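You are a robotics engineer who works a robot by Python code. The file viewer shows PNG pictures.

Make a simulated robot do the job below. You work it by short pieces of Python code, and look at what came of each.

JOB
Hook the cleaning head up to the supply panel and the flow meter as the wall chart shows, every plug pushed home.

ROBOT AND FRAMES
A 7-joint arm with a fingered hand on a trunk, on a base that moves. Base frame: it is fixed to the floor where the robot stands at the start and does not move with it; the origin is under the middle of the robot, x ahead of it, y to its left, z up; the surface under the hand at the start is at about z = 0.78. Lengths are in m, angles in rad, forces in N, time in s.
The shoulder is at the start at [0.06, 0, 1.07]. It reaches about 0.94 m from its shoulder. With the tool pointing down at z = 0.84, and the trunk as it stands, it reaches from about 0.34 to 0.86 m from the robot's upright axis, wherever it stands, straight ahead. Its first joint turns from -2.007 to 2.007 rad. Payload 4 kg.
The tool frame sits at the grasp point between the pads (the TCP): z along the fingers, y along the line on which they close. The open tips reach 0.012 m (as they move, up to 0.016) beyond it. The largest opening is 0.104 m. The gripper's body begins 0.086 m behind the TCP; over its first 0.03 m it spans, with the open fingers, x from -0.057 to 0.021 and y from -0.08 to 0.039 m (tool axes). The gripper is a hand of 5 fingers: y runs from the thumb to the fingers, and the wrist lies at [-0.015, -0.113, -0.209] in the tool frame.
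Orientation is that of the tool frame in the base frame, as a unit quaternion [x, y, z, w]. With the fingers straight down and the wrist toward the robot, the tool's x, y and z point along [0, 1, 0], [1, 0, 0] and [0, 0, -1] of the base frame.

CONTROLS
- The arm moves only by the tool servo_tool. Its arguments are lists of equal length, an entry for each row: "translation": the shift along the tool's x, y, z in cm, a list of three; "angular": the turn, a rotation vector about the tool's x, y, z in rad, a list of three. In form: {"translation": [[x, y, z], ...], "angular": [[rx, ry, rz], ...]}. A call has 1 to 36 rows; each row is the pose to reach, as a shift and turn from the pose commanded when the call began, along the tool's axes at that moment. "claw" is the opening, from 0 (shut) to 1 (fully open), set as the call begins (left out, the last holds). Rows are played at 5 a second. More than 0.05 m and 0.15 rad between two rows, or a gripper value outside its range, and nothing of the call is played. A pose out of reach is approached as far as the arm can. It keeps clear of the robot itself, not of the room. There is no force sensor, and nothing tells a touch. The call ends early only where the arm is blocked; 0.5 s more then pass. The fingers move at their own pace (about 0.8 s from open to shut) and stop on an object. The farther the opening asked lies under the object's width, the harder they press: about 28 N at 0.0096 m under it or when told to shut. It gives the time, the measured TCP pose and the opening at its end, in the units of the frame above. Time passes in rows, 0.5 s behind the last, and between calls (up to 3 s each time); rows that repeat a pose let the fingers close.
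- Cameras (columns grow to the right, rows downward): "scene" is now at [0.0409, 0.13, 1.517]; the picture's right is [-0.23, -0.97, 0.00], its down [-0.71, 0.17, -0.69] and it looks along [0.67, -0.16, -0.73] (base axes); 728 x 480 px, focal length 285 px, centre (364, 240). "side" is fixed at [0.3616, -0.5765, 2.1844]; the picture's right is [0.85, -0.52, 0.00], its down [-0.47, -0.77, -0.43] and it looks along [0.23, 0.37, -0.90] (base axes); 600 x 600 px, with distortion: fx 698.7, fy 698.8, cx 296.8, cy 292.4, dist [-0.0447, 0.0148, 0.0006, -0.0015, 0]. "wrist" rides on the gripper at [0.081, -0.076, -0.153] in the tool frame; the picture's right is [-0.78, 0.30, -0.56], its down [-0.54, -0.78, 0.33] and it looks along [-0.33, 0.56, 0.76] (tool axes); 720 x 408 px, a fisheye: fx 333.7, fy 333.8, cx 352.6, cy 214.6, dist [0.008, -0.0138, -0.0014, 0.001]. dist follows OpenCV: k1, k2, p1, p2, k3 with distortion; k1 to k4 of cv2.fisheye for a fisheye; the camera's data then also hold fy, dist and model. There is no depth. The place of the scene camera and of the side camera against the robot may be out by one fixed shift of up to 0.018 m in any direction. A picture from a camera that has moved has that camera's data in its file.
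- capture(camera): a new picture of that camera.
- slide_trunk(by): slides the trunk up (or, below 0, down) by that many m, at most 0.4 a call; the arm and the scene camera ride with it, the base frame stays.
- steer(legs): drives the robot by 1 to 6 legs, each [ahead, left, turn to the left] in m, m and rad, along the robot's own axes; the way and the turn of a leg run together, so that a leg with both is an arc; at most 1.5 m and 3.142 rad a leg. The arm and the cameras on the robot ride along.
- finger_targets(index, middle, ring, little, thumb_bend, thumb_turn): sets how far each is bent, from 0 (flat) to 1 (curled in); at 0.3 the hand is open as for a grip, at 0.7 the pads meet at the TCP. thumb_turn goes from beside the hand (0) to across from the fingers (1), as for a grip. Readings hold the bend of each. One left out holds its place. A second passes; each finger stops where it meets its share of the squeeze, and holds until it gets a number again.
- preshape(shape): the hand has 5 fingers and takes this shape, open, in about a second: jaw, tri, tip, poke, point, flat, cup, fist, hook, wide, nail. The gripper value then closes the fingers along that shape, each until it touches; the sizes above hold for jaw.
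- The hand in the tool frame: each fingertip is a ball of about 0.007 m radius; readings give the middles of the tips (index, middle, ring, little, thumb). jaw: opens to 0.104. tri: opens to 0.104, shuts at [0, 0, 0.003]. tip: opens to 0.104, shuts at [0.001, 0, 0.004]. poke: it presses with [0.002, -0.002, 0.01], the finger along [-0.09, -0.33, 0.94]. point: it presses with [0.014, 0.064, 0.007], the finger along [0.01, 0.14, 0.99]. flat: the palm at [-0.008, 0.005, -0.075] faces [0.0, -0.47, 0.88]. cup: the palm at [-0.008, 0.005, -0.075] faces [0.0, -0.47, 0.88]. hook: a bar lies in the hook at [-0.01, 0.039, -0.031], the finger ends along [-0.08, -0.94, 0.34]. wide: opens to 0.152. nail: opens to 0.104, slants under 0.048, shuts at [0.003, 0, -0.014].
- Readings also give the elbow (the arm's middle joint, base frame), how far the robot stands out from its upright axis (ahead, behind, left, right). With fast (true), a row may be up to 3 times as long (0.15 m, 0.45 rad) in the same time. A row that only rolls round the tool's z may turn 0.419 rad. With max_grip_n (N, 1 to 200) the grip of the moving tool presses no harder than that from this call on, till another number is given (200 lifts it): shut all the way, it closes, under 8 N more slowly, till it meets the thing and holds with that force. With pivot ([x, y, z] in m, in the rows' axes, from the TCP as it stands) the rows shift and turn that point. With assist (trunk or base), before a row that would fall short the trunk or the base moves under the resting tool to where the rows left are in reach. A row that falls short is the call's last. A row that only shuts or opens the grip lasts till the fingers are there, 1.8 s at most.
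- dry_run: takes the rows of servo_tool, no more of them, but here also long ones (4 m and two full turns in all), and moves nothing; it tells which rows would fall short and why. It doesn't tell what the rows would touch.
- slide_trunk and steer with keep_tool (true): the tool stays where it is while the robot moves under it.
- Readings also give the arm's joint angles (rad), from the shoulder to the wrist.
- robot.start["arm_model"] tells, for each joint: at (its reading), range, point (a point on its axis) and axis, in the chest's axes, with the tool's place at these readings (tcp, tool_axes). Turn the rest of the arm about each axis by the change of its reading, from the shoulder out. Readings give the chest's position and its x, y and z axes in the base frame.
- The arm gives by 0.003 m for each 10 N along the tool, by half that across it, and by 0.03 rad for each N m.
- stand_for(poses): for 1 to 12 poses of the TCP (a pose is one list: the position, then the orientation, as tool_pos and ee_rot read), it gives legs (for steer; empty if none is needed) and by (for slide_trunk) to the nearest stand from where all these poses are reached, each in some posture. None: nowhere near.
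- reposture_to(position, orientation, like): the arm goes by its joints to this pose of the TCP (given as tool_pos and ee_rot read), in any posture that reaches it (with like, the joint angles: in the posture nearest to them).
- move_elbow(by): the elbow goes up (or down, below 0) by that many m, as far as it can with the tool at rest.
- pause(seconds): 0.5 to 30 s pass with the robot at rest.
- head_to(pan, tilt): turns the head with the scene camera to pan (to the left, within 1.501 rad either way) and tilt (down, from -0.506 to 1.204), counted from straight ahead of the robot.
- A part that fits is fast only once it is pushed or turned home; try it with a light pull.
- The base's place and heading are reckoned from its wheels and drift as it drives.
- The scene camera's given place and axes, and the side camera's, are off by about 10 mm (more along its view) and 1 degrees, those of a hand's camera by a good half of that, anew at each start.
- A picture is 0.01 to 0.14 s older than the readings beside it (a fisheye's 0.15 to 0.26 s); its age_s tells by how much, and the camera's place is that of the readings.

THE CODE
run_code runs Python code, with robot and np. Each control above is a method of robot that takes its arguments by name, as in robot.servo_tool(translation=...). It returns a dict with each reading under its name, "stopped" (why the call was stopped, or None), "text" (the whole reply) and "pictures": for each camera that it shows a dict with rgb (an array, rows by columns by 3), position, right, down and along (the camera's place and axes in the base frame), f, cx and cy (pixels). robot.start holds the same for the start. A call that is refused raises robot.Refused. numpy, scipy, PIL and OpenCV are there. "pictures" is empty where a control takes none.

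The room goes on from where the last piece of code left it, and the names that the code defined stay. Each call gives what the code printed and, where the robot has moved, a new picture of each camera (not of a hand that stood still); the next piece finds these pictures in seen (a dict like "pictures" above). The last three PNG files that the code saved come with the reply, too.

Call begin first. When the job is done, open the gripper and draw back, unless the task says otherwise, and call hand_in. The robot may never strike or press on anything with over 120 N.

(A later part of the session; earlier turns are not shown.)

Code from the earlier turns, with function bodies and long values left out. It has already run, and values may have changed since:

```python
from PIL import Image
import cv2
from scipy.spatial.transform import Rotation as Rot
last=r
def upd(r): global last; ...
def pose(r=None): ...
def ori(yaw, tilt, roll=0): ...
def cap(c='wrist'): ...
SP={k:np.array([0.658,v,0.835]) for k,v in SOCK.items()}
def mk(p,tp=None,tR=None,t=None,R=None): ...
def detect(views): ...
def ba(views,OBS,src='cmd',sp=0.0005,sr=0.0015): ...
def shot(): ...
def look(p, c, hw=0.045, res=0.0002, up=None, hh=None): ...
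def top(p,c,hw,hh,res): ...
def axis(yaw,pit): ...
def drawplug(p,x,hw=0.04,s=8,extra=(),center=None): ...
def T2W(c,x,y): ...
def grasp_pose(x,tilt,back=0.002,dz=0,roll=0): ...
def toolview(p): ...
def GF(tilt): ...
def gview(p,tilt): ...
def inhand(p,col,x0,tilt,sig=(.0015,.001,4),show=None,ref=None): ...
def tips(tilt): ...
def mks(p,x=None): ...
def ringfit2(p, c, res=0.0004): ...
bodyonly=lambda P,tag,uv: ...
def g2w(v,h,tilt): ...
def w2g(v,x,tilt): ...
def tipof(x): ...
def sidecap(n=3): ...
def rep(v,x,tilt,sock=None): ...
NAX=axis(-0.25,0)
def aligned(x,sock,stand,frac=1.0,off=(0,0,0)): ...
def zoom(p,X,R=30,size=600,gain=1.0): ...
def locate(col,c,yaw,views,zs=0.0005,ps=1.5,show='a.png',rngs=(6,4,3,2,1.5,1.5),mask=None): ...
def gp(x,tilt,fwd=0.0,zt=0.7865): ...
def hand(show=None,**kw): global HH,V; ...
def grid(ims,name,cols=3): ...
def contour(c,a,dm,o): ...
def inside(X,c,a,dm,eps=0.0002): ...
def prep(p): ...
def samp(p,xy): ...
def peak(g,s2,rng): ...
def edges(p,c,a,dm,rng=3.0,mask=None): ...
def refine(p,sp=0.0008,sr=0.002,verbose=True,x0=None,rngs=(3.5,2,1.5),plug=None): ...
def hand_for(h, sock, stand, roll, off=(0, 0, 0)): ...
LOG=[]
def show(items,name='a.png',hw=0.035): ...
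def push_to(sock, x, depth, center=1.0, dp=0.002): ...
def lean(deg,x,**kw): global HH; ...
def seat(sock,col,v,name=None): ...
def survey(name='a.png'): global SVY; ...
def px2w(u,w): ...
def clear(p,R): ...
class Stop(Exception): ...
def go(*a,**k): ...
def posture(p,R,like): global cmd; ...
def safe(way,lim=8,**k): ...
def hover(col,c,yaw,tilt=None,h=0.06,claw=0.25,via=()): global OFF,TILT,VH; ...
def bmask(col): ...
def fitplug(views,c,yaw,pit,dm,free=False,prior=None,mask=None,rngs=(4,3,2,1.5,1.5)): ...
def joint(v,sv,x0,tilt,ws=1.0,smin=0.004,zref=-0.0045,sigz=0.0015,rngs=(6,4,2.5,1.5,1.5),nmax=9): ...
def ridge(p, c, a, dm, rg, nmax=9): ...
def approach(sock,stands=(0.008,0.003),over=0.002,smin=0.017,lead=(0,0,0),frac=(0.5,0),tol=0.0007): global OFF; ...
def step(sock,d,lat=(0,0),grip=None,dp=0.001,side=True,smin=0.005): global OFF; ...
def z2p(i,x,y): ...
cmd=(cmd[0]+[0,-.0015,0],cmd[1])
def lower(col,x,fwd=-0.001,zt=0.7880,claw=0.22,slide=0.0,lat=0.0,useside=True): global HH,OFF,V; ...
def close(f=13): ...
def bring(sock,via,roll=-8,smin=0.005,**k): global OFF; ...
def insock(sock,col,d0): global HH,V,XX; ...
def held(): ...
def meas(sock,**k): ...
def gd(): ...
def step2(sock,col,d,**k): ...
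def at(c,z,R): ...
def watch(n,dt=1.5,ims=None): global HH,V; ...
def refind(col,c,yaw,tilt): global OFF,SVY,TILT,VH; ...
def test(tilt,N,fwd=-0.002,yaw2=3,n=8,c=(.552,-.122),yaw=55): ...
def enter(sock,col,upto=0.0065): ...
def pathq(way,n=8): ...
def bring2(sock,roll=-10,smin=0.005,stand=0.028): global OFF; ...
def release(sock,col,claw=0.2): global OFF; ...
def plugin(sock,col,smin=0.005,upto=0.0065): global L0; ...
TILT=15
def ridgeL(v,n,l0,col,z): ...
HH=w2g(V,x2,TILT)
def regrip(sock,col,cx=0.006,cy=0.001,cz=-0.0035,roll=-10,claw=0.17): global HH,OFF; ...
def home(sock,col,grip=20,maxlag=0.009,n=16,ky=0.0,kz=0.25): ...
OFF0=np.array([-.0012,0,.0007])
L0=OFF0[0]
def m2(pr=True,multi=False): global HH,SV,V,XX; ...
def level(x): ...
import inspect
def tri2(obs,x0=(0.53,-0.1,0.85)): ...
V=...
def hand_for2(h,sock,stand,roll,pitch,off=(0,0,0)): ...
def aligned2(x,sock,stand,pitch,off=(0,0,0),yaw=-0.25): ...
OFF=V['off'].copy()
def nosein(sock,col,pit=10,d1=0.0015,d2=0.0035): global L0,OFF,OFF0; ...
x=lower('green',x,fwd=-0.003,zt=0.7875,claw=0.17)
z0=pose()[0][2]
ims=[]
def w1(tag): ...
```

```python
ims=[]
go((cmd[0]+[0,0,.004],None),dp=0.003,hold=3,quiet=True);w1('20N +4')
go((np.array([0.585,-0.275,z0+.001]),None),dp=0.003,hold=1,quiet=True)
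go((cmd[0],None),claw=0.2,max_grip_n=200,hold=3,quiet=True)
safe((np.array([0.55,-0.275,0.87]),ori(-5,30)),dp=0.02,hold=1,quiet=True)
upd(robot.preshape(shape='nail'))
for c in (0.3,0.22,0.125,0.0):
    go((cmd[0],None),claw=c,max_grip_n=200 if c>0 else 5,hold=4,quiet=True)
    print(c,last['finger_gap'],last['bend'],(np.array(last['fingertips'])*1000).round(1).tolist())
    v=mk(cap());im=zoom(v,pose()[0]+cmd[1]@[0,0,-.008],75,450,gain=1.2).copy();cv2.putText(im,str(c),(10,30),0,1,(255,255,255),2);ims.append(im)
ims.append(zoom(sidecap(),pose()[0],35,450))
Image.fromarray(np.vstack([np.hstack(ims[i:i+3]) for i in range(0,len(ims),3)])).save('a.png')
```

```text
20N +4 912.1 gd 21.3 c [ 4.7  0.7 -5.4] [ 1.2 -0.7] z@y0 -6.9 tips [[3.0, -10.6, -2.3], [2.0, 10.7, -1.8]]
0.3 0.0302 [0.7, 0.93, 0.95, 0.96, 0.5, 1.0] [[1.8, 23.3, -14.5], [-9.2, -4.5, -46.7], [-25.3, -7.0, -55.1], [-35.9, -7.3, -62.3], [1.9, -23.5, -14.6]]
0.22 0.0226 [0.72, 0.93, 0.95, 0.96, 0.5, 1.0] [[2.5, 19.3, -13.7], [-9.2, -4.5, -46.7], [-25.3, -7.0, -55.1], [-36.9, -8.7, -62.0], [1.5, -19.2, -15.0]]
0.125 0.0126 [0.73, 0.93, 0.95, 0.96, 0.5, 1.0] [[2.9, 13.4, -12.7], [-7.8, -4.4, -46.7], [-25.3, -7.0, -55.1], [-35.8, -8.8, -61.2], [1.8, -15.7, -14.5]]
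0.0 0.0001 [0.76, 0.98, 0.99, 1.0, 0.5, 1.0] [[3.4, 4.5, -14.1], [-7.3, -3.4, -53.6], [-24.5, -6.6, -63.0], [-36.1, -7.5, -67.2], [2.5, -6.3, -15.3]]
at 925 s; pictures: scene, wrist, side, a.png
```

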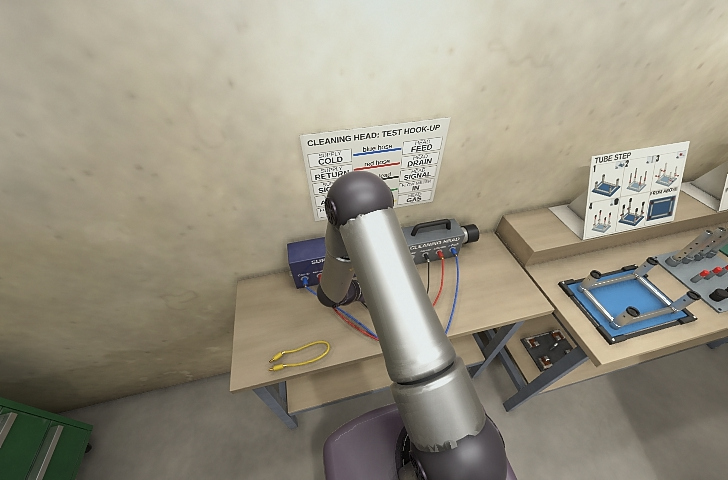

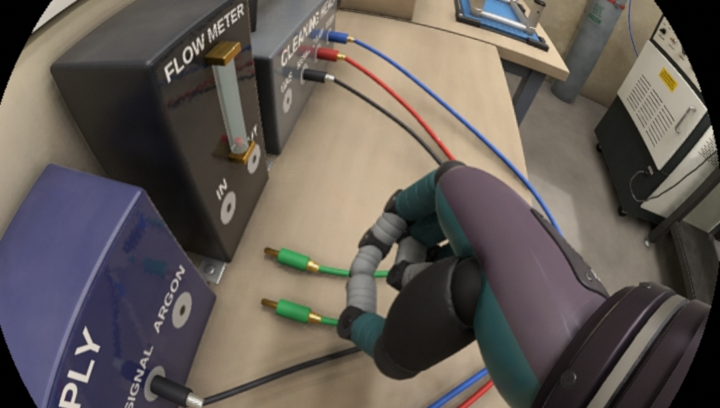

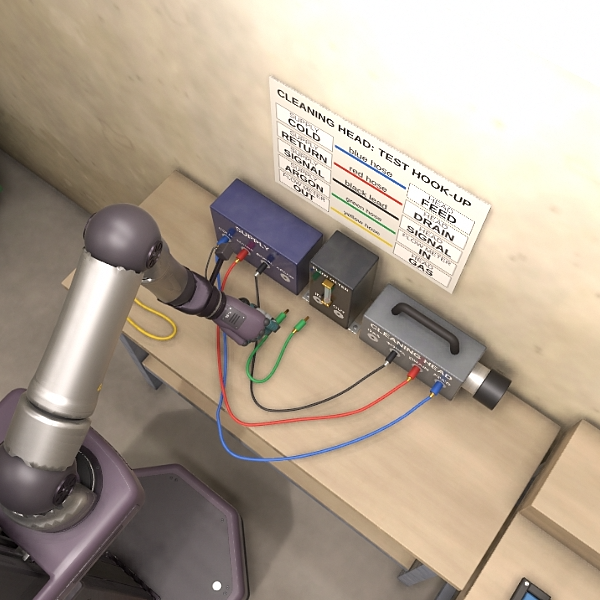

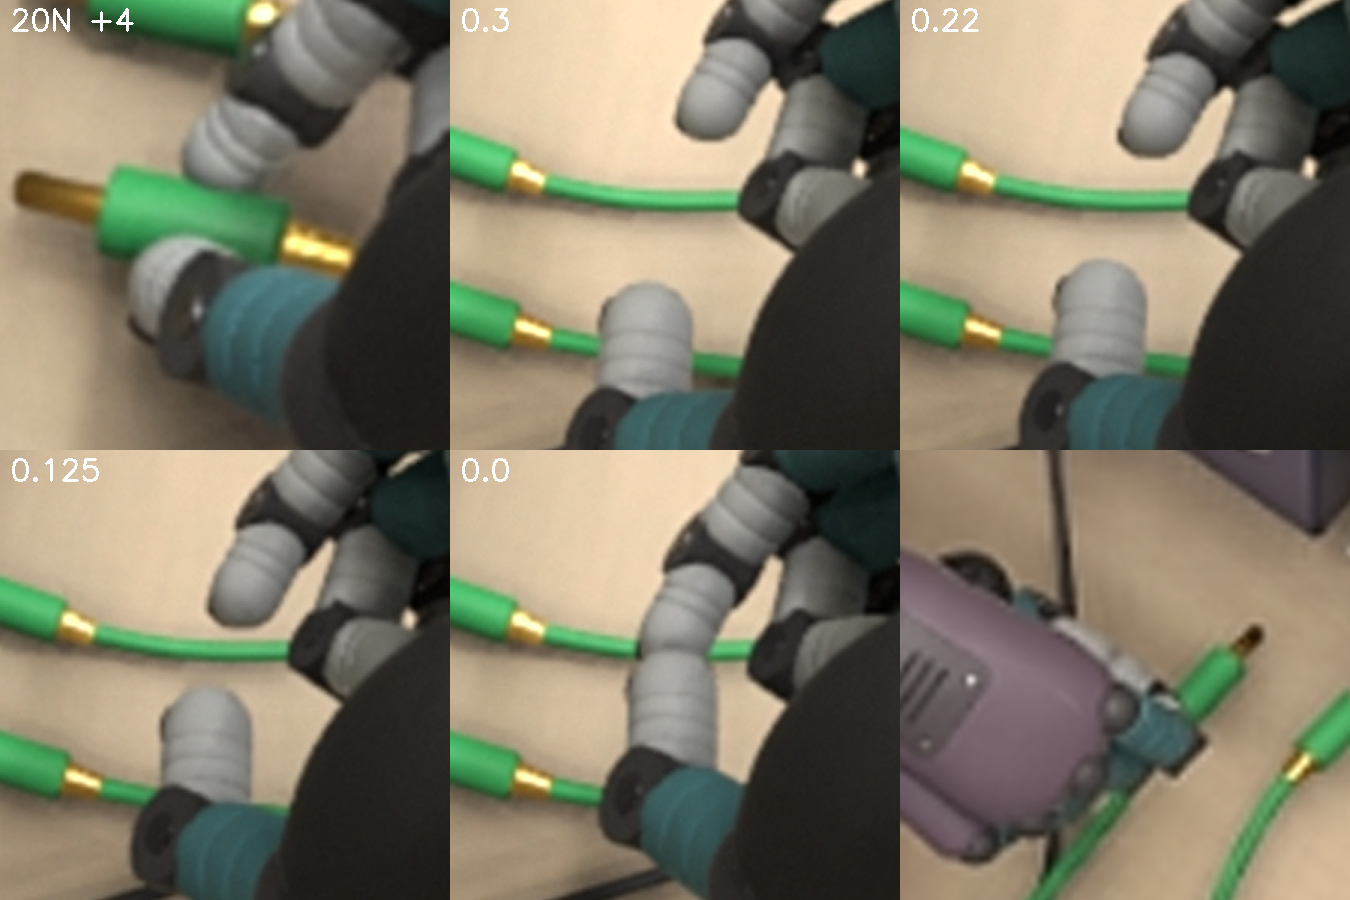

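```python
go((cmd[0],None),claw=0.3,max_grip_n=200,hold=2,quiet=True)
upd(robot.preshape(shape='tip'))
go((cmd[0],ori(-5,40)),claw=0.2,max_grip_n=200,hold=3,quiet=True);tips(40)
SVY=sidecap()
x=refind('green',(0.59,-0.275),-5,40)
x=lower('green',x,fwd=-0.003,zt=0.7880,claw=0.17,useside=False)
z0=pose()[0][2];print(cmd[0],z0)
def close2(fs=(8,12,16),lift=0.004):
    go((cmd[0],None),claw=0.0,max_grip_n=5,hold=3,quiet=True)
    for f in fs: go((cmd[0],None),claw=0.0,max_grip_n=f,hold=1,quiet=True)
    go((cmd[0]+[0,0,lift],None),dp=0.003,hold=0,quiet=True);tips(TILT)
close2()
ims=[];w1('16N')
p0=cmd[0].copy()
for i,d in enumerate([(0,0,.008),(-.01,.015,.012),(0,-.01,.012),(0,0,.008),(0,0,.004)]):
    if not held(): break
    go((p0+d,ori(-5+(i%2)*5,40+(i%2)*5)),dp=0.008,hold=1,quiet=True);w1('m%d'%i)
while len(ims)%3: ims.append(np.zeros_like(ims[0]))
Image.fromarray(np.vstack([np.hstack(ims[i:i+3]) for i in range(0,len(ims),3)])).save('a.png')
```

```text
tips [[2.3, -8.9, -0.8], [1.4, 15.7, -0.5]] gap 0.0237 [0.7, 0.94, 0.96, 0.97, 0.6, 1.0]
coarse [ 0.6032 -0.3176] -6.4
plug [ 0.6022 -0.3185  0.7868 -5.517  -1.9102] res 0.2 59
refine ['ARGON', 'IN', 'OUT', 'GAS', 'HSIG', 'DRAIN', 'FEED'] [-1.9 -1.3 -0.4  3.4 -1.  -4.9] med 0.14
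tips [[3.6, -14.5, -1.8], [2.2, 16.5, -2.7]] gap 0.0174 [0.63, 0.93, 0.95, 0.96, 0.63, 1.0]
plug [ 0.6021 -0.3184  0.7868 -4.7624 -0.5607] res 0.1 55
at [ 0.5957 -0.3181  0.7928] err mm [-3.  -1.   1.8] deg [ 0.04  0.05 -0.14] gap 0.0177 q [-0.18, 1.326, 0.002, 1.623, 1.271, -0.841, 0.717]
refine ['ARGON', 'IN', 'OUT', 'GAS', 'HSIG', 'DRAIN'] [-2.6 -0.9  0.9  2.8 -1.4 -3.3] med 0.13
tips [[3.6, -14.5, -1.8], [2.7, 16.7, -2.0]] gap 0.0178 [0.63, 0.93, 0.95, 0.96, 0.63, 1.0]
plug [ 0.6023 -0.3183  0.7867 -5.0605 -0.8109] res 0.18 63
in grip frame [ 6.1  0.2 -5.2] [-0.1 -0.9] tcp [ 0.5961 -0.318   0.7919]
[ 0.5987 -0.3171  0.791 ] 0.7925
tips [[3.4, -9.8, -2.1], [3.5, 12.1, -0.3]] gap 0.0069 [0.67, 1.0, 1.0, 1.0, 0.68, 1.0]
16N 940.6 gd 21.1 c [ 5.9  0.8 -5.6] [-5.6 -6.4] z@y0 -7.4 tips [[3.4, -9.8, -2.1], [4.6, 11.1, 0.5]]
m0 942.0 gd 20.8 c [ 5.9  0.4 -6.6] [-3.6 -4.3] z@y0 -7.7 tips [[3.4, -9.8, -2.1], [4.2, 11.0, -1.3]]
m1 943.6 gd 20.8 c [ 5.   1.3 -5.2] [-0.9 -5.1] z@y0 -8.2 tips [[3.4, -9.8, -2.1], [4.2, 11.0, -1.3]]
m2 945.6 gd 21.2 c [ 5.   0.7 -6.2] [ 1.3 -3.6] z@y0 -8.0 tips [[3.4, -9.8, -2.1], [2.4, 11.4, -1.5]]
m3 947.4 gd 22.5 c [ 5.3  0.8 -6.2] [ 0.3 -4.8] z@y0 -8.1 tips [[3.4, -9.8, -2.1], [3.4, 12.7, -1.6]]
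m4 949.0 gd 22.5 c [ 5.7  0.6 -7.2] [-0.  -4.4] z@y0 -8.5 tips [[3.4, -9.8, -2.1], [3.4, 12.7, -1.6]]
at 949 s; pictures: scene, wrist, side, a.png
```

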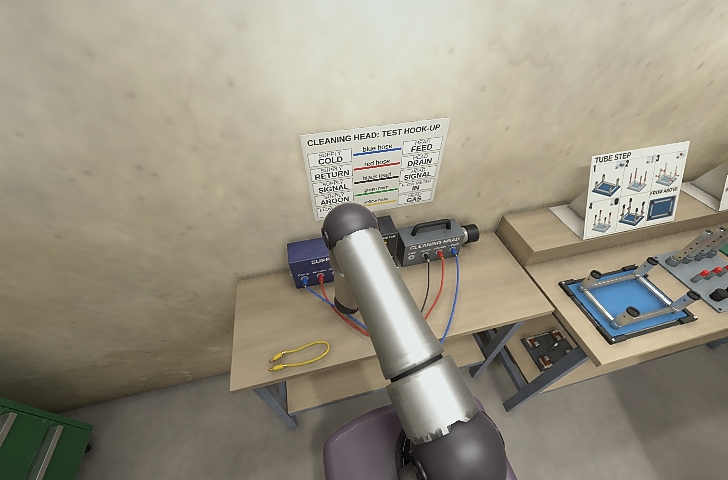

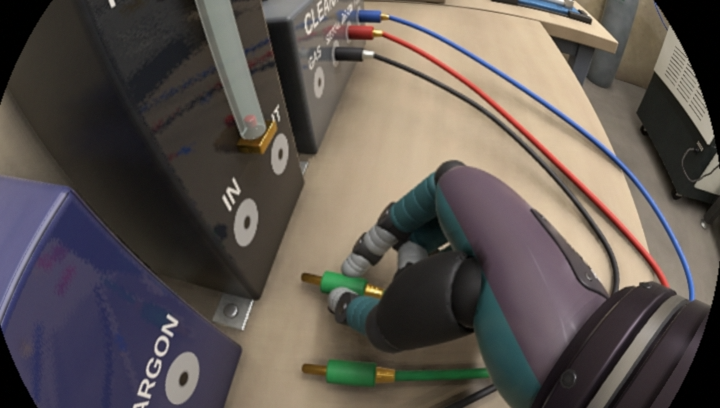

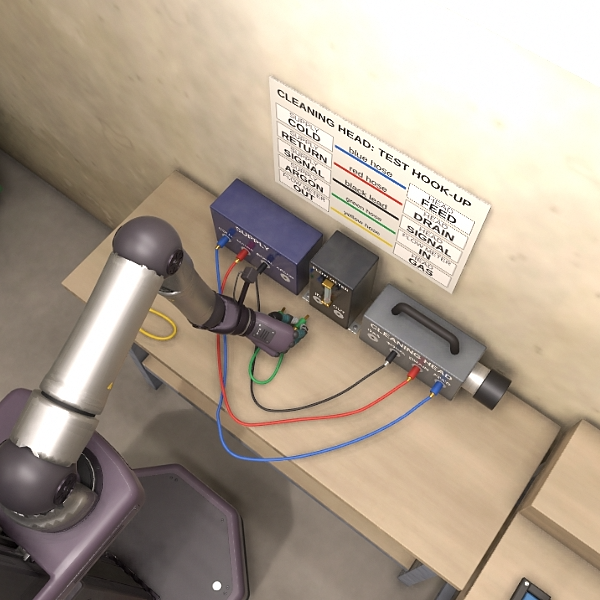

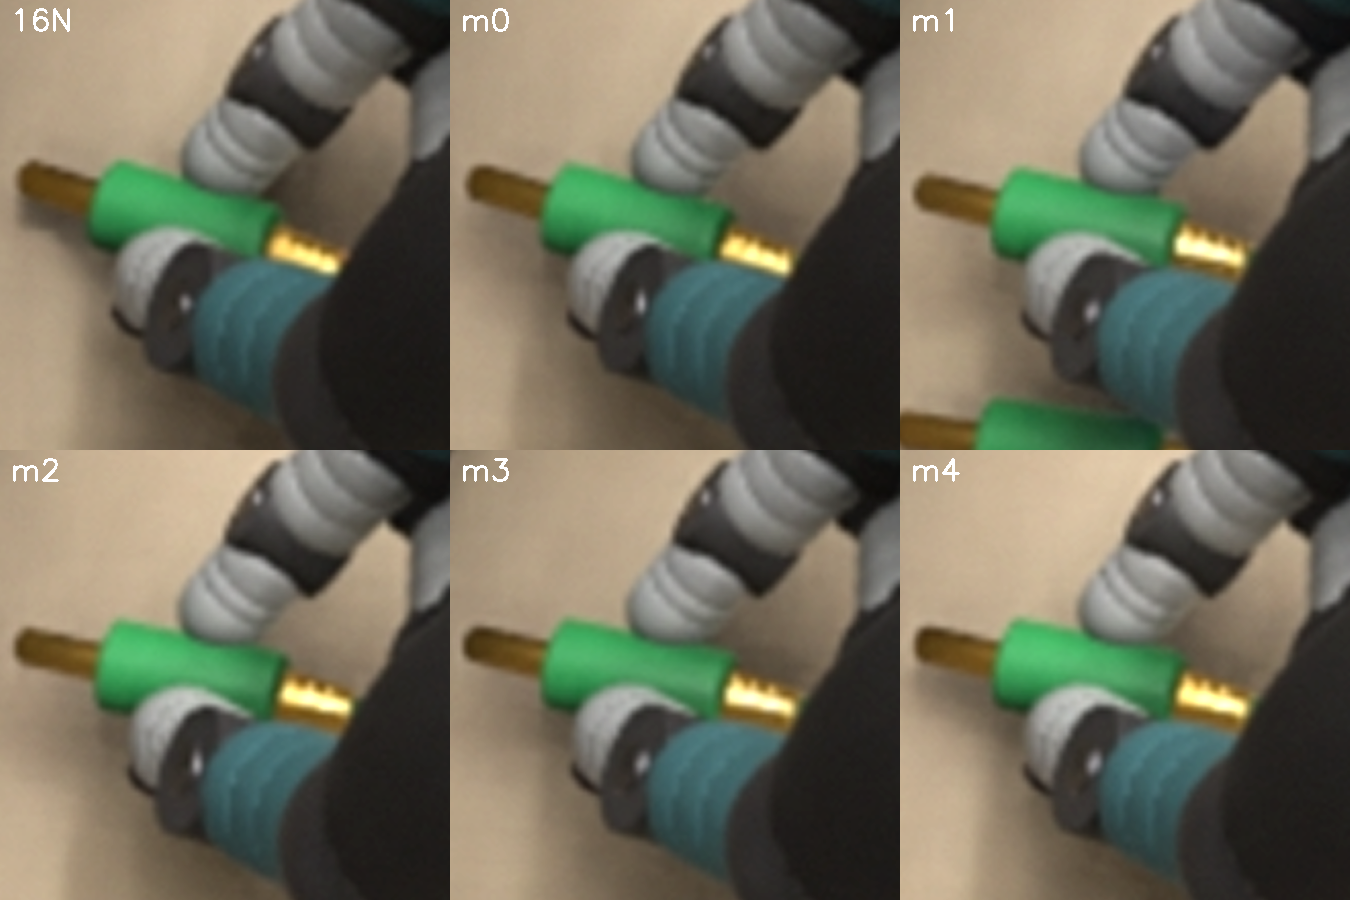

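```python
go([(np.array([0.585,-0.345,z0+.008]),ori(-5,40)),(np.array([0.585,-0.345,z0+.002]),ori(-5,40))],dp=0.008,hold=1,quiet=True)
go((cmd[0],None),claw=0.2,max_grip_n=200,hold=3,quiet=True)
go((cmd[0]+[-.01,0,.05],None),dp=0.015,quiet=True)
safe([(np.array([.50,-.42,.95]),ori(25,40)),(np.array([.48,-.50,.97]),ori(55,40))],dp=0.04,hold=1)
survey('c.png')
```

```text
at [ 0.4779 -0.5     0.9706] err mm [-2.1 -0.   0.6] deg [ 0.16 -0.07 -0.14] gap 0.0219 q [0.744, 0.806, -0.148, 1.97, -1.25, -0.838, 1.443]
at 957 s; pictures: scene, wrist, side, c.png
```

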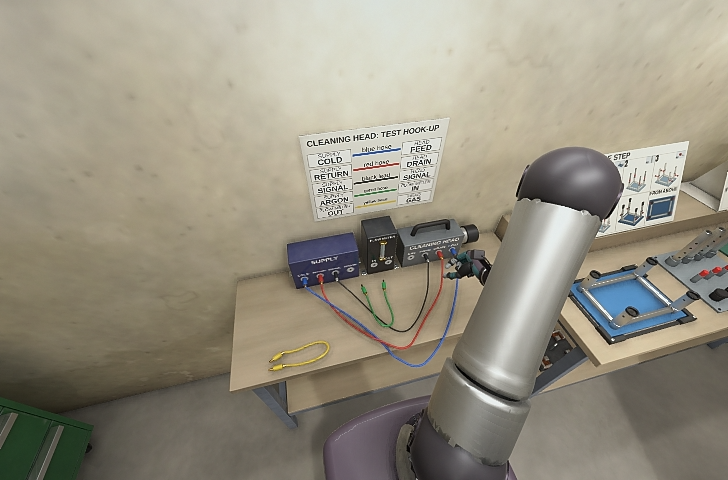

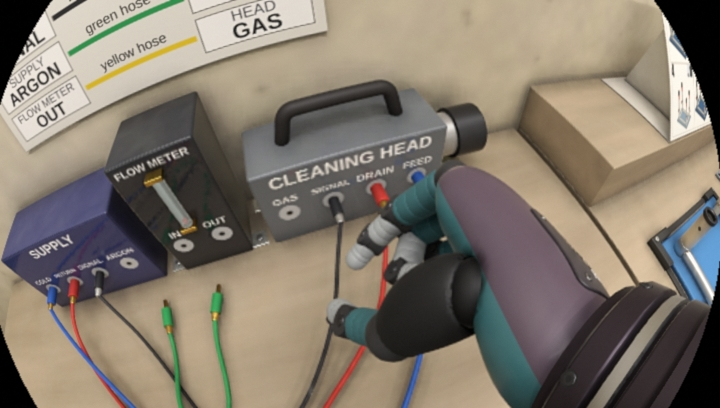

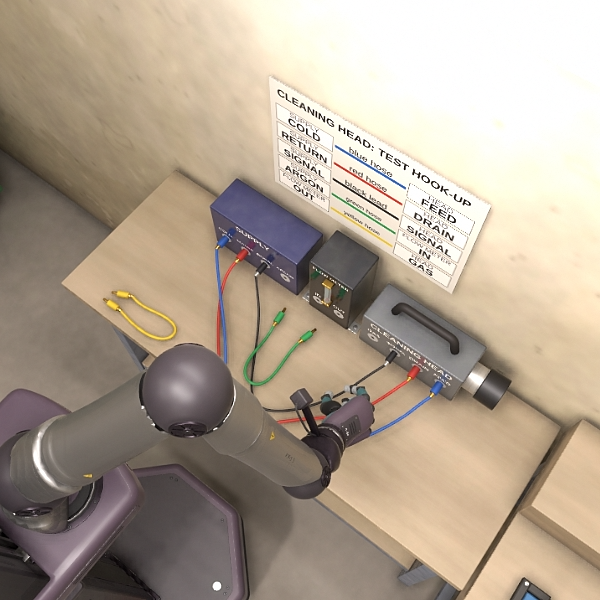

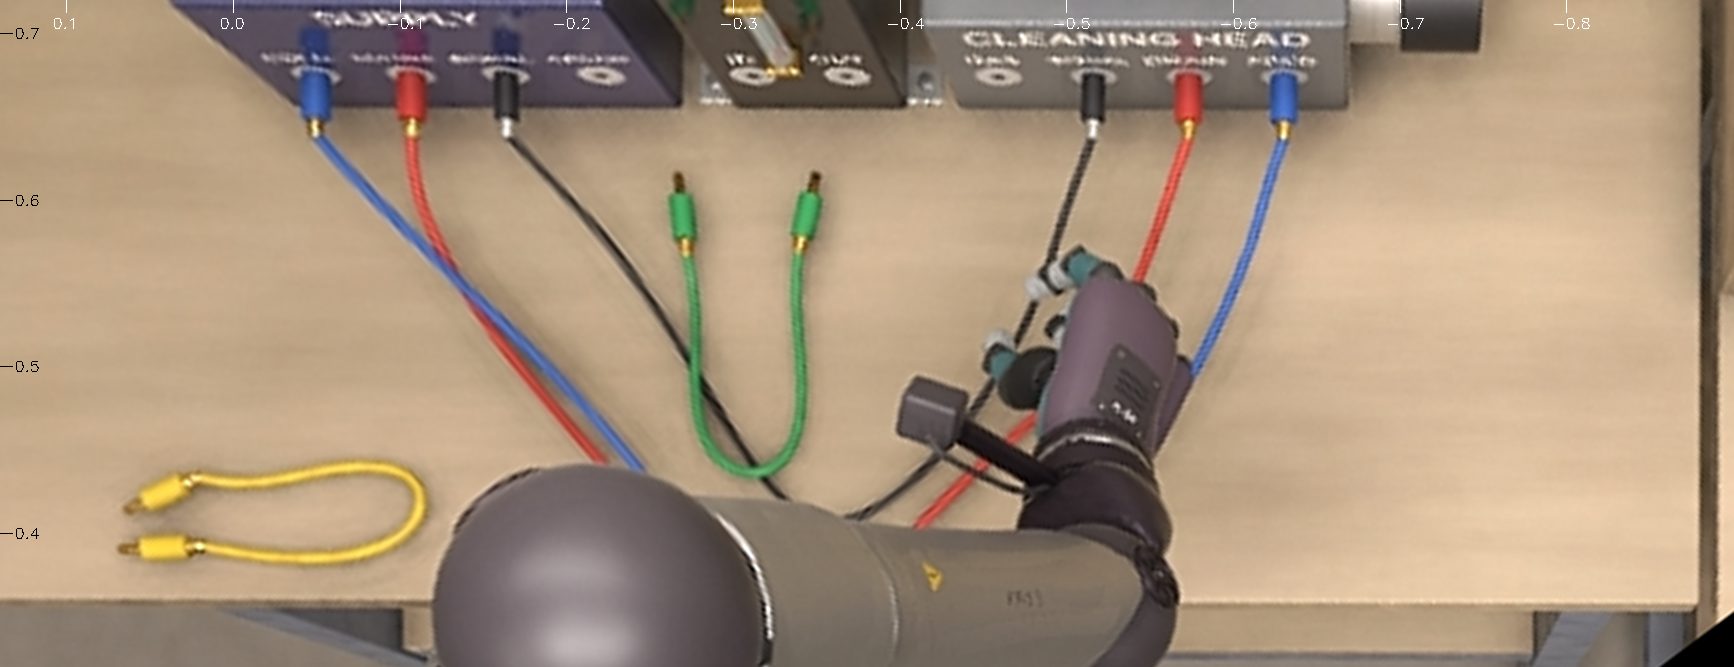

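```python
x=hover('green',(0.591,-0.269),7,tilt=40,via=[(np.array([.50,-.35,.95]),ori(20,40))],claw=0.18)
x=lower('green',x,fwd=-0.003,zt=0.7878,claw=0.17)
print(cmd[0],pose()[0])
Image.fromarray(np.hstack([zoom(V,V['ep']+[0,0,-.003],70,600,gain=1.2),zoom(sidecap(),V['ep'],35,600)])).save('a.png')
def grab(fs=(12,16)):
    go((cmd[0],None),claw=0.0,max_grip_n=5,hold=3,quiet=True)
    go([(cmd[0],None),(cmd[0],None),(cmd[0]+[0,0,.003],None),(cmd[0]+[0,0,.007],None)],claw=0.0,max_grip_n=8,dp=0.004,quiet=True);tips(TILT)
    for f in fs:
        if not held(): break
        go((cmd[0],None),claw=0.0,max_grip_n=f,hold=0,quiet=True)
    tips(TILT);return held()
def gasin(sock,col,pit=11,roll=-10,off0=-0.0015):
    global OFF,OFF0,L0,HH
    OFF=np.zeros(6);OFF[0]=off0;OFF[2]=0.0005
    HH[1:5]=(0.0003,-.005,0,-1)
    p,R=hand_for2(HH,sock,0.011,roll,pit)
    pm=(cmd[0]+p)/2;pm[0]=min(cmd[0][0],p[0]-.004);pm[2]=0.82
    Rm=Rot.from_rotvec(Rot.from_matrix(R@cmd[1].T).as_rotvec()*.6).as_matrix()@cmd[1]
    safe([(pm,Rm),(p-OFF[:3],R)],dp=0.014,da=0.1,hold=1,quiet=True,lim=3);tips(TILT)
    x=meas(sock,smin=0.005,sp=0.0015);OFF=V['off'].copy();print(last['clock'],gd())
    if abs(HH[3])>10 or abs(HH[4])>14: print('odd fit');return False
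    safe(aligned2(x,sock,0.003,pit-1),lim=-3,dp=0.006,hold=1,quiet=True);x=meas(sock,smin=0.005);OFF=V['off'].copy()
    for i in range(2):
        e=tipof(x)-SP[sock]
        if np.hypot(e[1],e[2])<0.0009: break
        go(aligned2(x,sock,0.003,x[4],yaw=x[3]),hold=1,quiet=True);x=meas(sock,smin=0.005);OFF=V['off'].copy()
    e=tipof(x)-SP[sock]
    if np.hypot(e[1],e[2])>0.0013: print('not settled');return False
    OFF0=OFF[:3].copy();L0=OFF[0];pt=x[4]
    way=[aligned2(x,sock,0.0005,pt,yaw=x[3]),aligned2(x,sock,-0.0015,pt*0.8,yaw=x[3]),aligned2(x,sock,-0.0025,pt*0.35),aligned2(x,sock,-0.0035,0),aligned2(x,sock,-0.007,0)]
    go(way,dp=0.002,da=0.05,hold=0,quiet=True);tips(TILT)
    if not held(): print('lost');return False
    x=insock(sock,col,0.005);d=(tipof(x)-SP[sock])[0]
    print(last['clock'],'depth %.1f'%(d*1000),'c-axis',((x[:3]-SP[sock])[1:]*1000).round(1),'ang',x[3:5].round(1),'lag',((V['off'][:3]-OFF0)*1000).round(1),'grip c',(HH[:3]*1000).round(1),HH[3:5].round(1))
    return d>0.003
```

```text
clear [153.  89. 122.  99.  98. 172.  80.  71.] [101.  29.  62.  39.  38. 112.  20.  11.]
at [ 0.5633 -0.2731  0.8495] err mm [-0.8 -0.3  0.3] deg [-0.16 -0.13 -0.16] gap 0.0177 q [-0.237, 1.143, 0.012, 1.897, 1.052, -0.869, 0.833]
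refine ['SSIG', 'ARGON', 'IN', 'OUT', 'GAS', 'HSIG', 'DRAIN'] [-1.  -0.3  0.9 -0.3 -0.9 -3.7] med 0.13
plug [ 0.5885 -0.2703  0.7883  6.9279 -2.7165] res 0.19 112
refine ['SSIG', 'ARGON', 'IN', 'OUT', 'GAS', 'HSIG', 'DRAIN'] [-1.5 -0.6  0.9 -0.6 -1.4 -2.4] med 0.13
tips [[1.6, -16.4, -3.3], [1.8, 16.8, -2.7]] gap 0.0177 [0.62, 0.93, 0.95, 0.96, 0.63, 1.0]
plug [ 0.5887 -0.2704  0.7883  7.0737 -2.7297] res 0.23 122
at [ 0.5834 -0.2719  0.7919] err mm [-1.7 -1.   2.3] deg [-0.2  -0.13 -0.13] gap 0.0183 q [-0.23, 1.319, 0.01, 1.721, 1.038, -0.869, 0.838]
refine ['SSIG', 'ARGON', 'IN', 'OUT', 'GAS', 'HSIG'] [-1.3 -0.6  2.7 -0.9 -2.8 -3.5] med 0.13
tips [[1.6, -16.4, -3.3], [2.1, 16.5, -1.7]] gap 0.018 [0.62, 0.93, 0.95, 0.96, 0.63, 1.0]
plug [ 0.5892 -0.2713  0.7868  8.2818 -1.2606] res 0.2 62
in grip frame [ 5.4 -0.5 -5.5] [ 1.4 -1.4] tcp [ 0.5838 -0.2715  0.7923]
[ 0.5851 -0.271   0.7896] [ 0.5835 -0.2721  0.792 ]
at 966 s; pictures: scene, wrist, side, a.png
```

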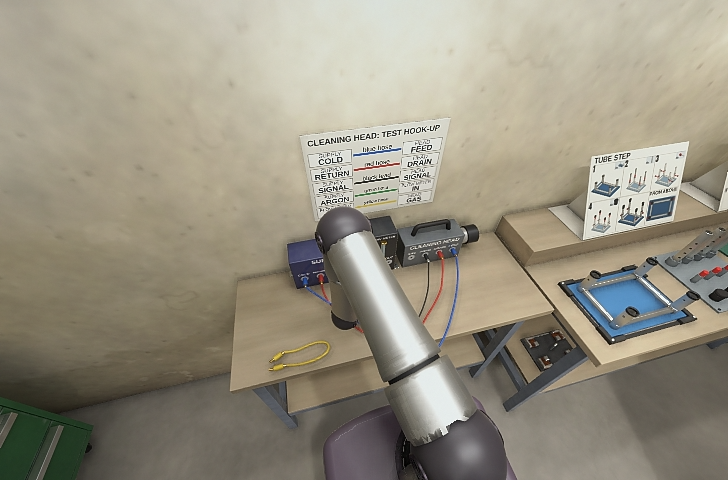

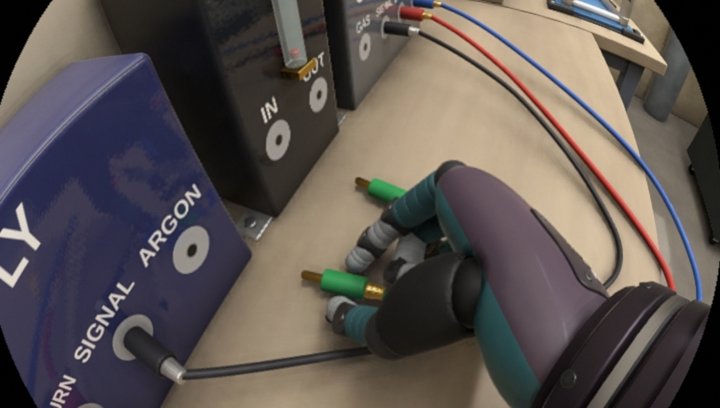

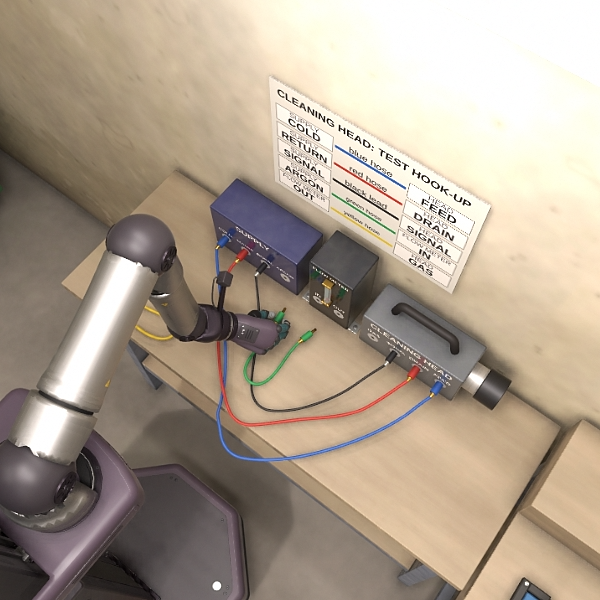

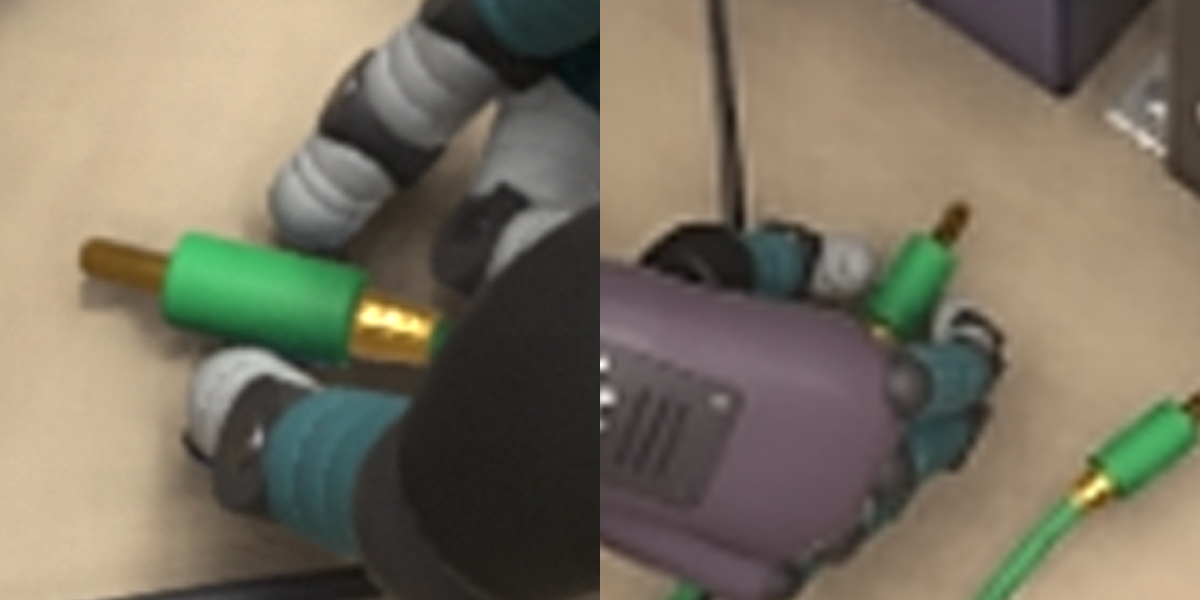

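```python
def gasall(sock,col,pit=11,roll=-10,off0=-0.0015):
    n0=len(LOG)
    ok=gasin(sock,col,pit,roll,off0)
    if ok:
        for i in range(2):
            if (tipof(XX)-SP[sock])[0]>0.005: break
            step2(sock,col,0.002,dp=0.002)
        ok=(tipof(XX)-SP[sock])[0]>0.004
    if ok:
        et=TILT-HH[4];print('eff tilt',et)
        if et<32: lean(35-et,XX)
        ok=home(sock,col);print(ok,gd(),last['clock'])
    show([e for e in LOG[n0:] if e[2] is not None][-2:],hw=.028)
    Image.fromarray(np.hstack([drawplug(V,XX,hw=.04),zoom(sidecap(),SP[sock],22)])).save('b.png')
    return ok
go((cmd[0]+[0,0,.0014],None),quiet=True,hold=1)
if grab(): ok=gasall('ARGON','green')
```

```text
tips [[3.2, -10.5, -2.8], [1.3, 13.0, -2.5]] gap 0.0104 [0.66, 0.99, 1.0, 1.0, 0.66, 1.0]
tips [[3.2, -10.5, -2.8], [2.7, 11.8, -1.8]] gap 0.0079 [0.66, 1.0, 1.0, 1.0, 0.67, 1.0]
tips [[3.2, -10.6, -2.8], [2.5, 13.7, -1.6]] gap 0.0078 [0.67, 1.0, 1.0, 1.0, 0.67, 1.0]
refine ['SSIG', 'ARGON', 'IN', 'OUT', 'GAS', 'HSIG'] [-1.4 -0.   1.2  4.4 -0.8 -2.5] med 0.13
wrist:c(grip) [ 5.1  1.3 -4.7] yaw,pit(grip) [-0.2 -1.2] | W yaw,pit [-0.6 10.9] tip-sock [-11.3   0.9   0.7]
both: c(grip) [ 4.8  1.7 -3.8] yaw,pit(grip) [-0.2 -1. ] | W yaw,pit [-0.6 11.1] tip-sock [-11.7   1.4   1.5]
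972.6 24.3
refine ['SSIG', 'ARGON', 'IN', 'OUT', 'GAS', 'HSIG'] [-3.4  0.1  1.3  1.2 -2.6 -3.9] med 0.15
wrist:c(grip) [ 5.1  1.2 -4.7] yaw,pit(grip) [ 0.  -0.3] | W yaw,pit [ 0.  10.7] tip-sock [-4.5 -0.4 -0.4]
both: c(grip) [ 5.1  1.3 -4.6] yaw,pit(grip) [0.3 0.1] | W yaw,pit [ 0.4 11. ] tip-sock [-4.6 -0.2 -0.1]
tips [[5.1, -9.6, -0.9], [3.1, 11.0, -0.8]] gap 0.0077 [0.67, 1.0, 1.0, 1.0, 0.67, 1.0]
975.9 depth 4.1 c-axis [-1.4 -0.1] ang [3.1 0.3] lag [-1.9 -1.  -0.2] grip c [ 4.5  0.7 -3.9] [3.5 1. ]
depth 7.3 c-axis [-1.   0.4] ang [ 2.2 -0.6] lag [-4.3 -0.4  1.5] grip c [ 4.7  0.6 -4. ] tips [[5.7, -10.3, -1.0], [3.1, 11.0, -0.8]]
eff tilt 39.958357930727786
depth 7.6 c-axis [0.3 0.1] ang [-0.9 -0.1] lag [-5.1  0.6  1.8] grip c [ 3.7  1.2 -4.2] tips [[3.2, -10.3, -1.1], [3.1, 11.0, -0.8]]
depth 7.7 c-axis [0.3 0.1] ang [-1.4  0. ] lag [-6.5  0.3  2.1] grip c [ 3.3  1.2 -4.4] tips [[3.2, -10.3, -1.1], [3.1, 11.0, -0.8]]
depth 8.6 c-axis [0.5 0.2] ang [-1.8 -0.3] lag [-7.5  0.5  2.3] grip c [ 3.1  1.1 -4.4] tips [[3.2, -10.3, -1.1], [3.1, 11.0, -0.8]]
depth 8.6 c-axis [0.5 0.1] ang [-1.5 -0.3] lag [-8.6  0.1  2.3] grip c [ 2.2  1.2 -4.3] tips [[3.2, -10.3, -1.1], [2.5, 10.6, -2.3]]
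depth 8.9 c-axis [0.3 0.2] ang [-1.2 -0.4] lag [-9.4  0.3  3.1] grip c [ 1.3  0.9 -4.7] tips [[3.2, -10.3, -1.1], [1.2, 10.8, -3.2]]
depth 8.8 c-axis [0.4 0.1] ang [-1.  -0.4] lag [-10.6   0.5   3.3] grip c [ 0.5  0.7 -5.2] tips [[3.2, -10.3, -1.1], [-0.4, 10.5, -3.4]]
depth 9.1 c-axis [ 0.1 -0.2] ang [-0.   0.3] lag [-11.3   0.5   3.9] grip c [-0.6  0.2 -6.1] tips [[3.2, -10.3, -1.1], [-1.0, 10.6, -3.7]]
depth 9.0 c-axis [0.3 0.2] ang [-0.9 -0.5] lag [-11.9   0.4   4.2] grip c [-2.   0.2 -6.4] tips [[3.2, -10.3, -1.1], [-2.5, 9.5, -4.3]]
depth 9.3 c-axis [0.1 0.1] ang [-0.1 -0.5] lag [-12.5   0.4   4.7] grip c [-3.2  0.  -7.4] tips [[2.8, -8.9, -1.8], [-3.7, 10.2, -6.0]]
lag/slip limit
False 20.6 985.6
at 986 s; pictures: scene, wrist, side, a.png, b.png
```

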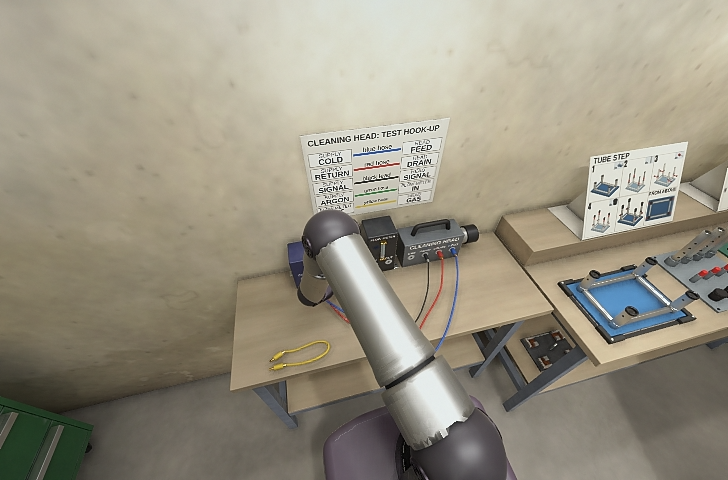

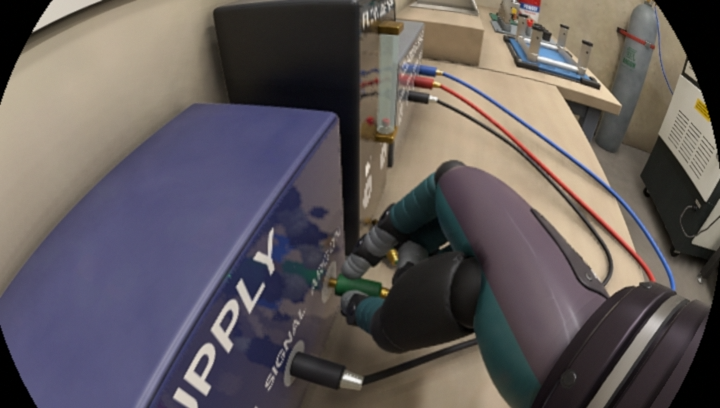

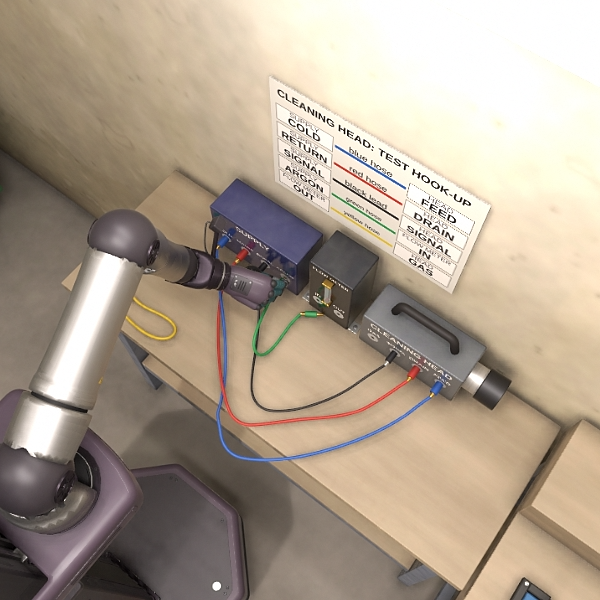

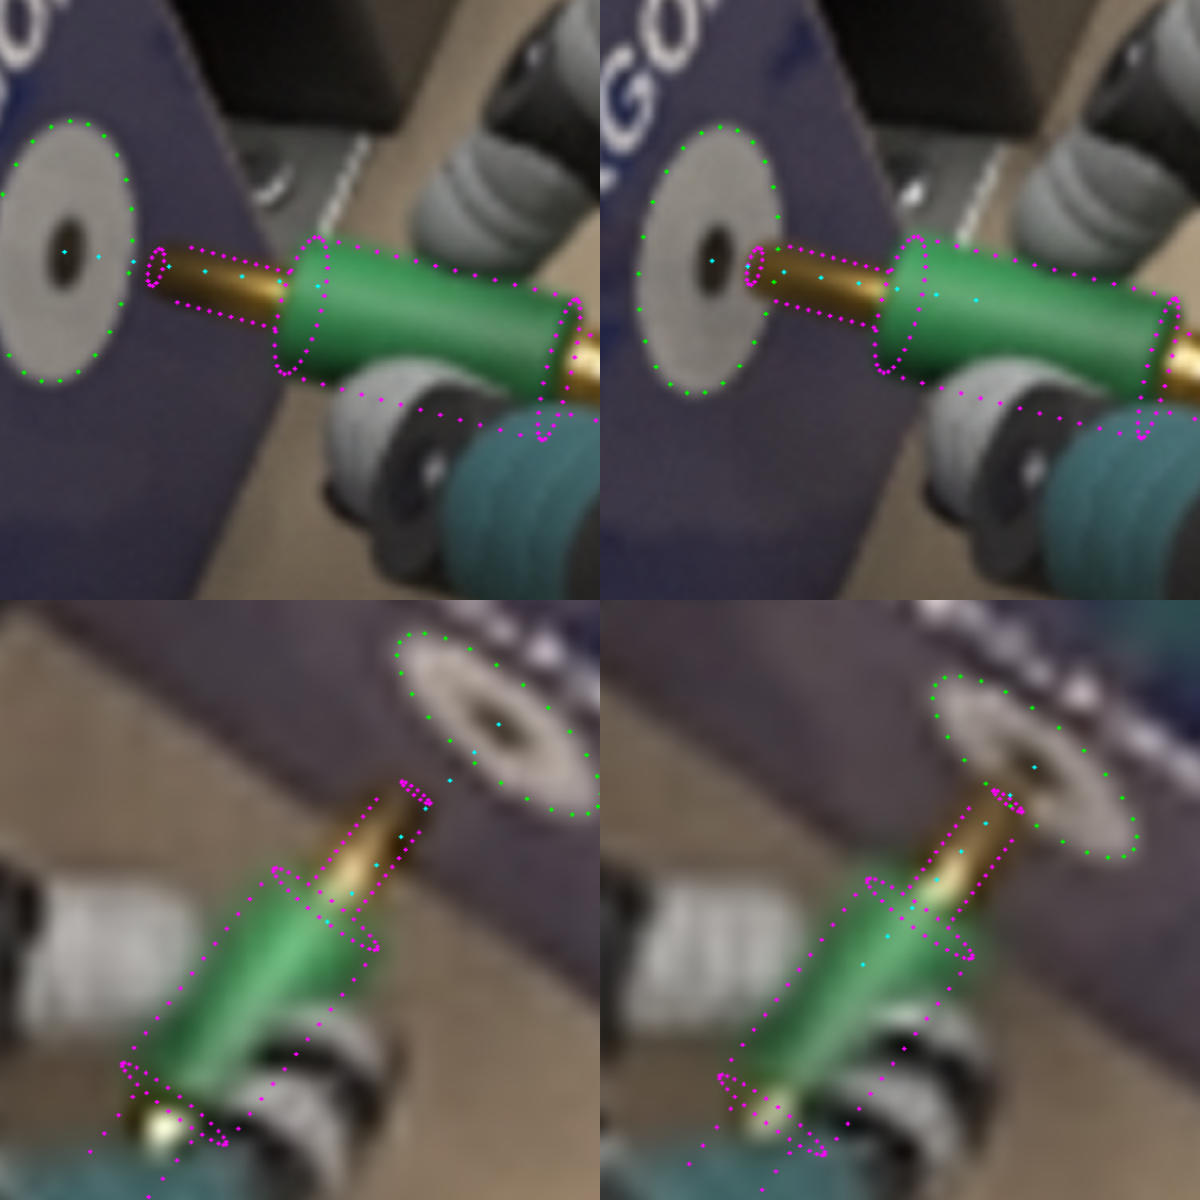

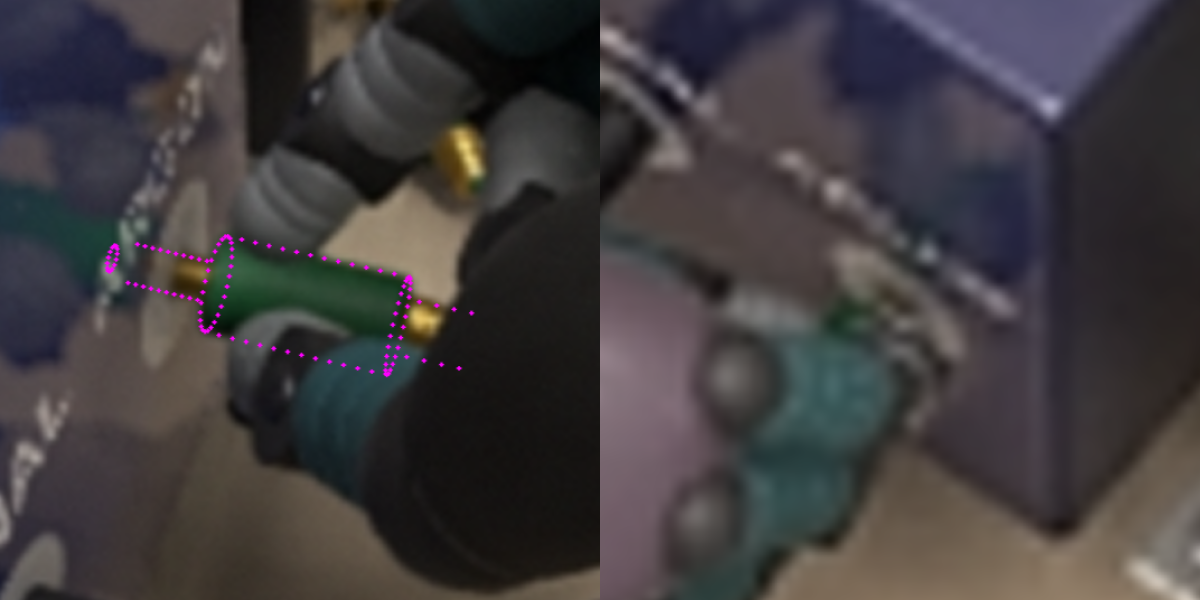

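```python
def unload():
    e=V['off'][:3]-OFF0
    go((cmd[0]+e*np.array([1.0,.7,.7])-NAX*0.002,None),dp=0.004,hold=1,quiet=True)
def rehome(sock,col,grip=20,**k):
    global OFF0,L0
    x=regrip(sock,col,**k)
    go((cmd[0],None),claw=0.0,max_grip_n=8,hold=3,quiet=True);tips(TILT)
    OFF0=OFF[:3].copy();L0=OFF[0]
    ok=home(sock,col,grip=grip);print(ok,gd(),last['clock'])
    Image.fromarray(np.hstack([drawplug(V,XX,hw=.04),zoom(sidecap(),SP[sock],22)])).save('b.png')
    return ok
print(OFF0)
OFF0=np.array([-0.0015,0.0001,0.001])
unload()
x=insock('ARGON','green',.009);print((tipof(x)-SP['ARGON'])*1000,V['off'][:3]*1000,HH[:3]*1000)
ok=rehome('ARGON','green',cz=-0.0025)
```

```text
[-0.0034  0.0001  0.0013]
[-1.3644  0.1603 -0.0244] [-11.0834   0.7649   3.544 ] [-2.2192  0.0642 -8.3611]
open: depth 0.4 grip c [ 5.7 -2.6 -3.5] off [-10.9   1.5   7.5   0.2   3.  -14.2]
tips [[3.3, -16.5, -2.2], [1.8, 17.0, -2.4]] gap 0.0163 [0.62, 0.93, 0.95, 0.97, 0.63, 1.0]
tips [[4.1, -8.4, -3.0], [2.0, 11.7, -2.2]] gap 0.0046 [0.67, 1.0, 1.0, 1.0, 0.67, 1.0]
depth 9.7 c-axis [-0.2  0.5] ang [-0.1 -0.9] lag [-3.6 -0.3  0.1] grip c [ 5.5 -0.6  4.5] tips [[3.4, -7.5, -2.9], [1.3, 8.9, -1.5]]
depth 9.9 c-axis [-0.6  0.5] ang [ 1.2 -0.8] lag [-4.9  0.  -0.3] grip c [ 5.1 -0.9  5.6] tips [[3.9, -8.0, -1.4], [0.4, 7.2, -2.2]]
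Traceback (most recent call last):
  File "code168", line 16, in <module>
    ok=rehome('ARGON','green',cz=-0.0025)
  File "code168", line 9, in rehome
    ok=home(sock,col,grip=grip);print(ok,gd(),last['clock'])
  File "code130", line 11, in home
    x=step2(sock,col,st,lat=lat,grip=grip)
  File "code83", line 5, in step2
    if not held(): raise Stop('plug lost')
                   ^^^^^^^^^^^^^^^^^^^^^^^
Stop: plug lost
at 993 s; pictures: scene, wrist, side
```

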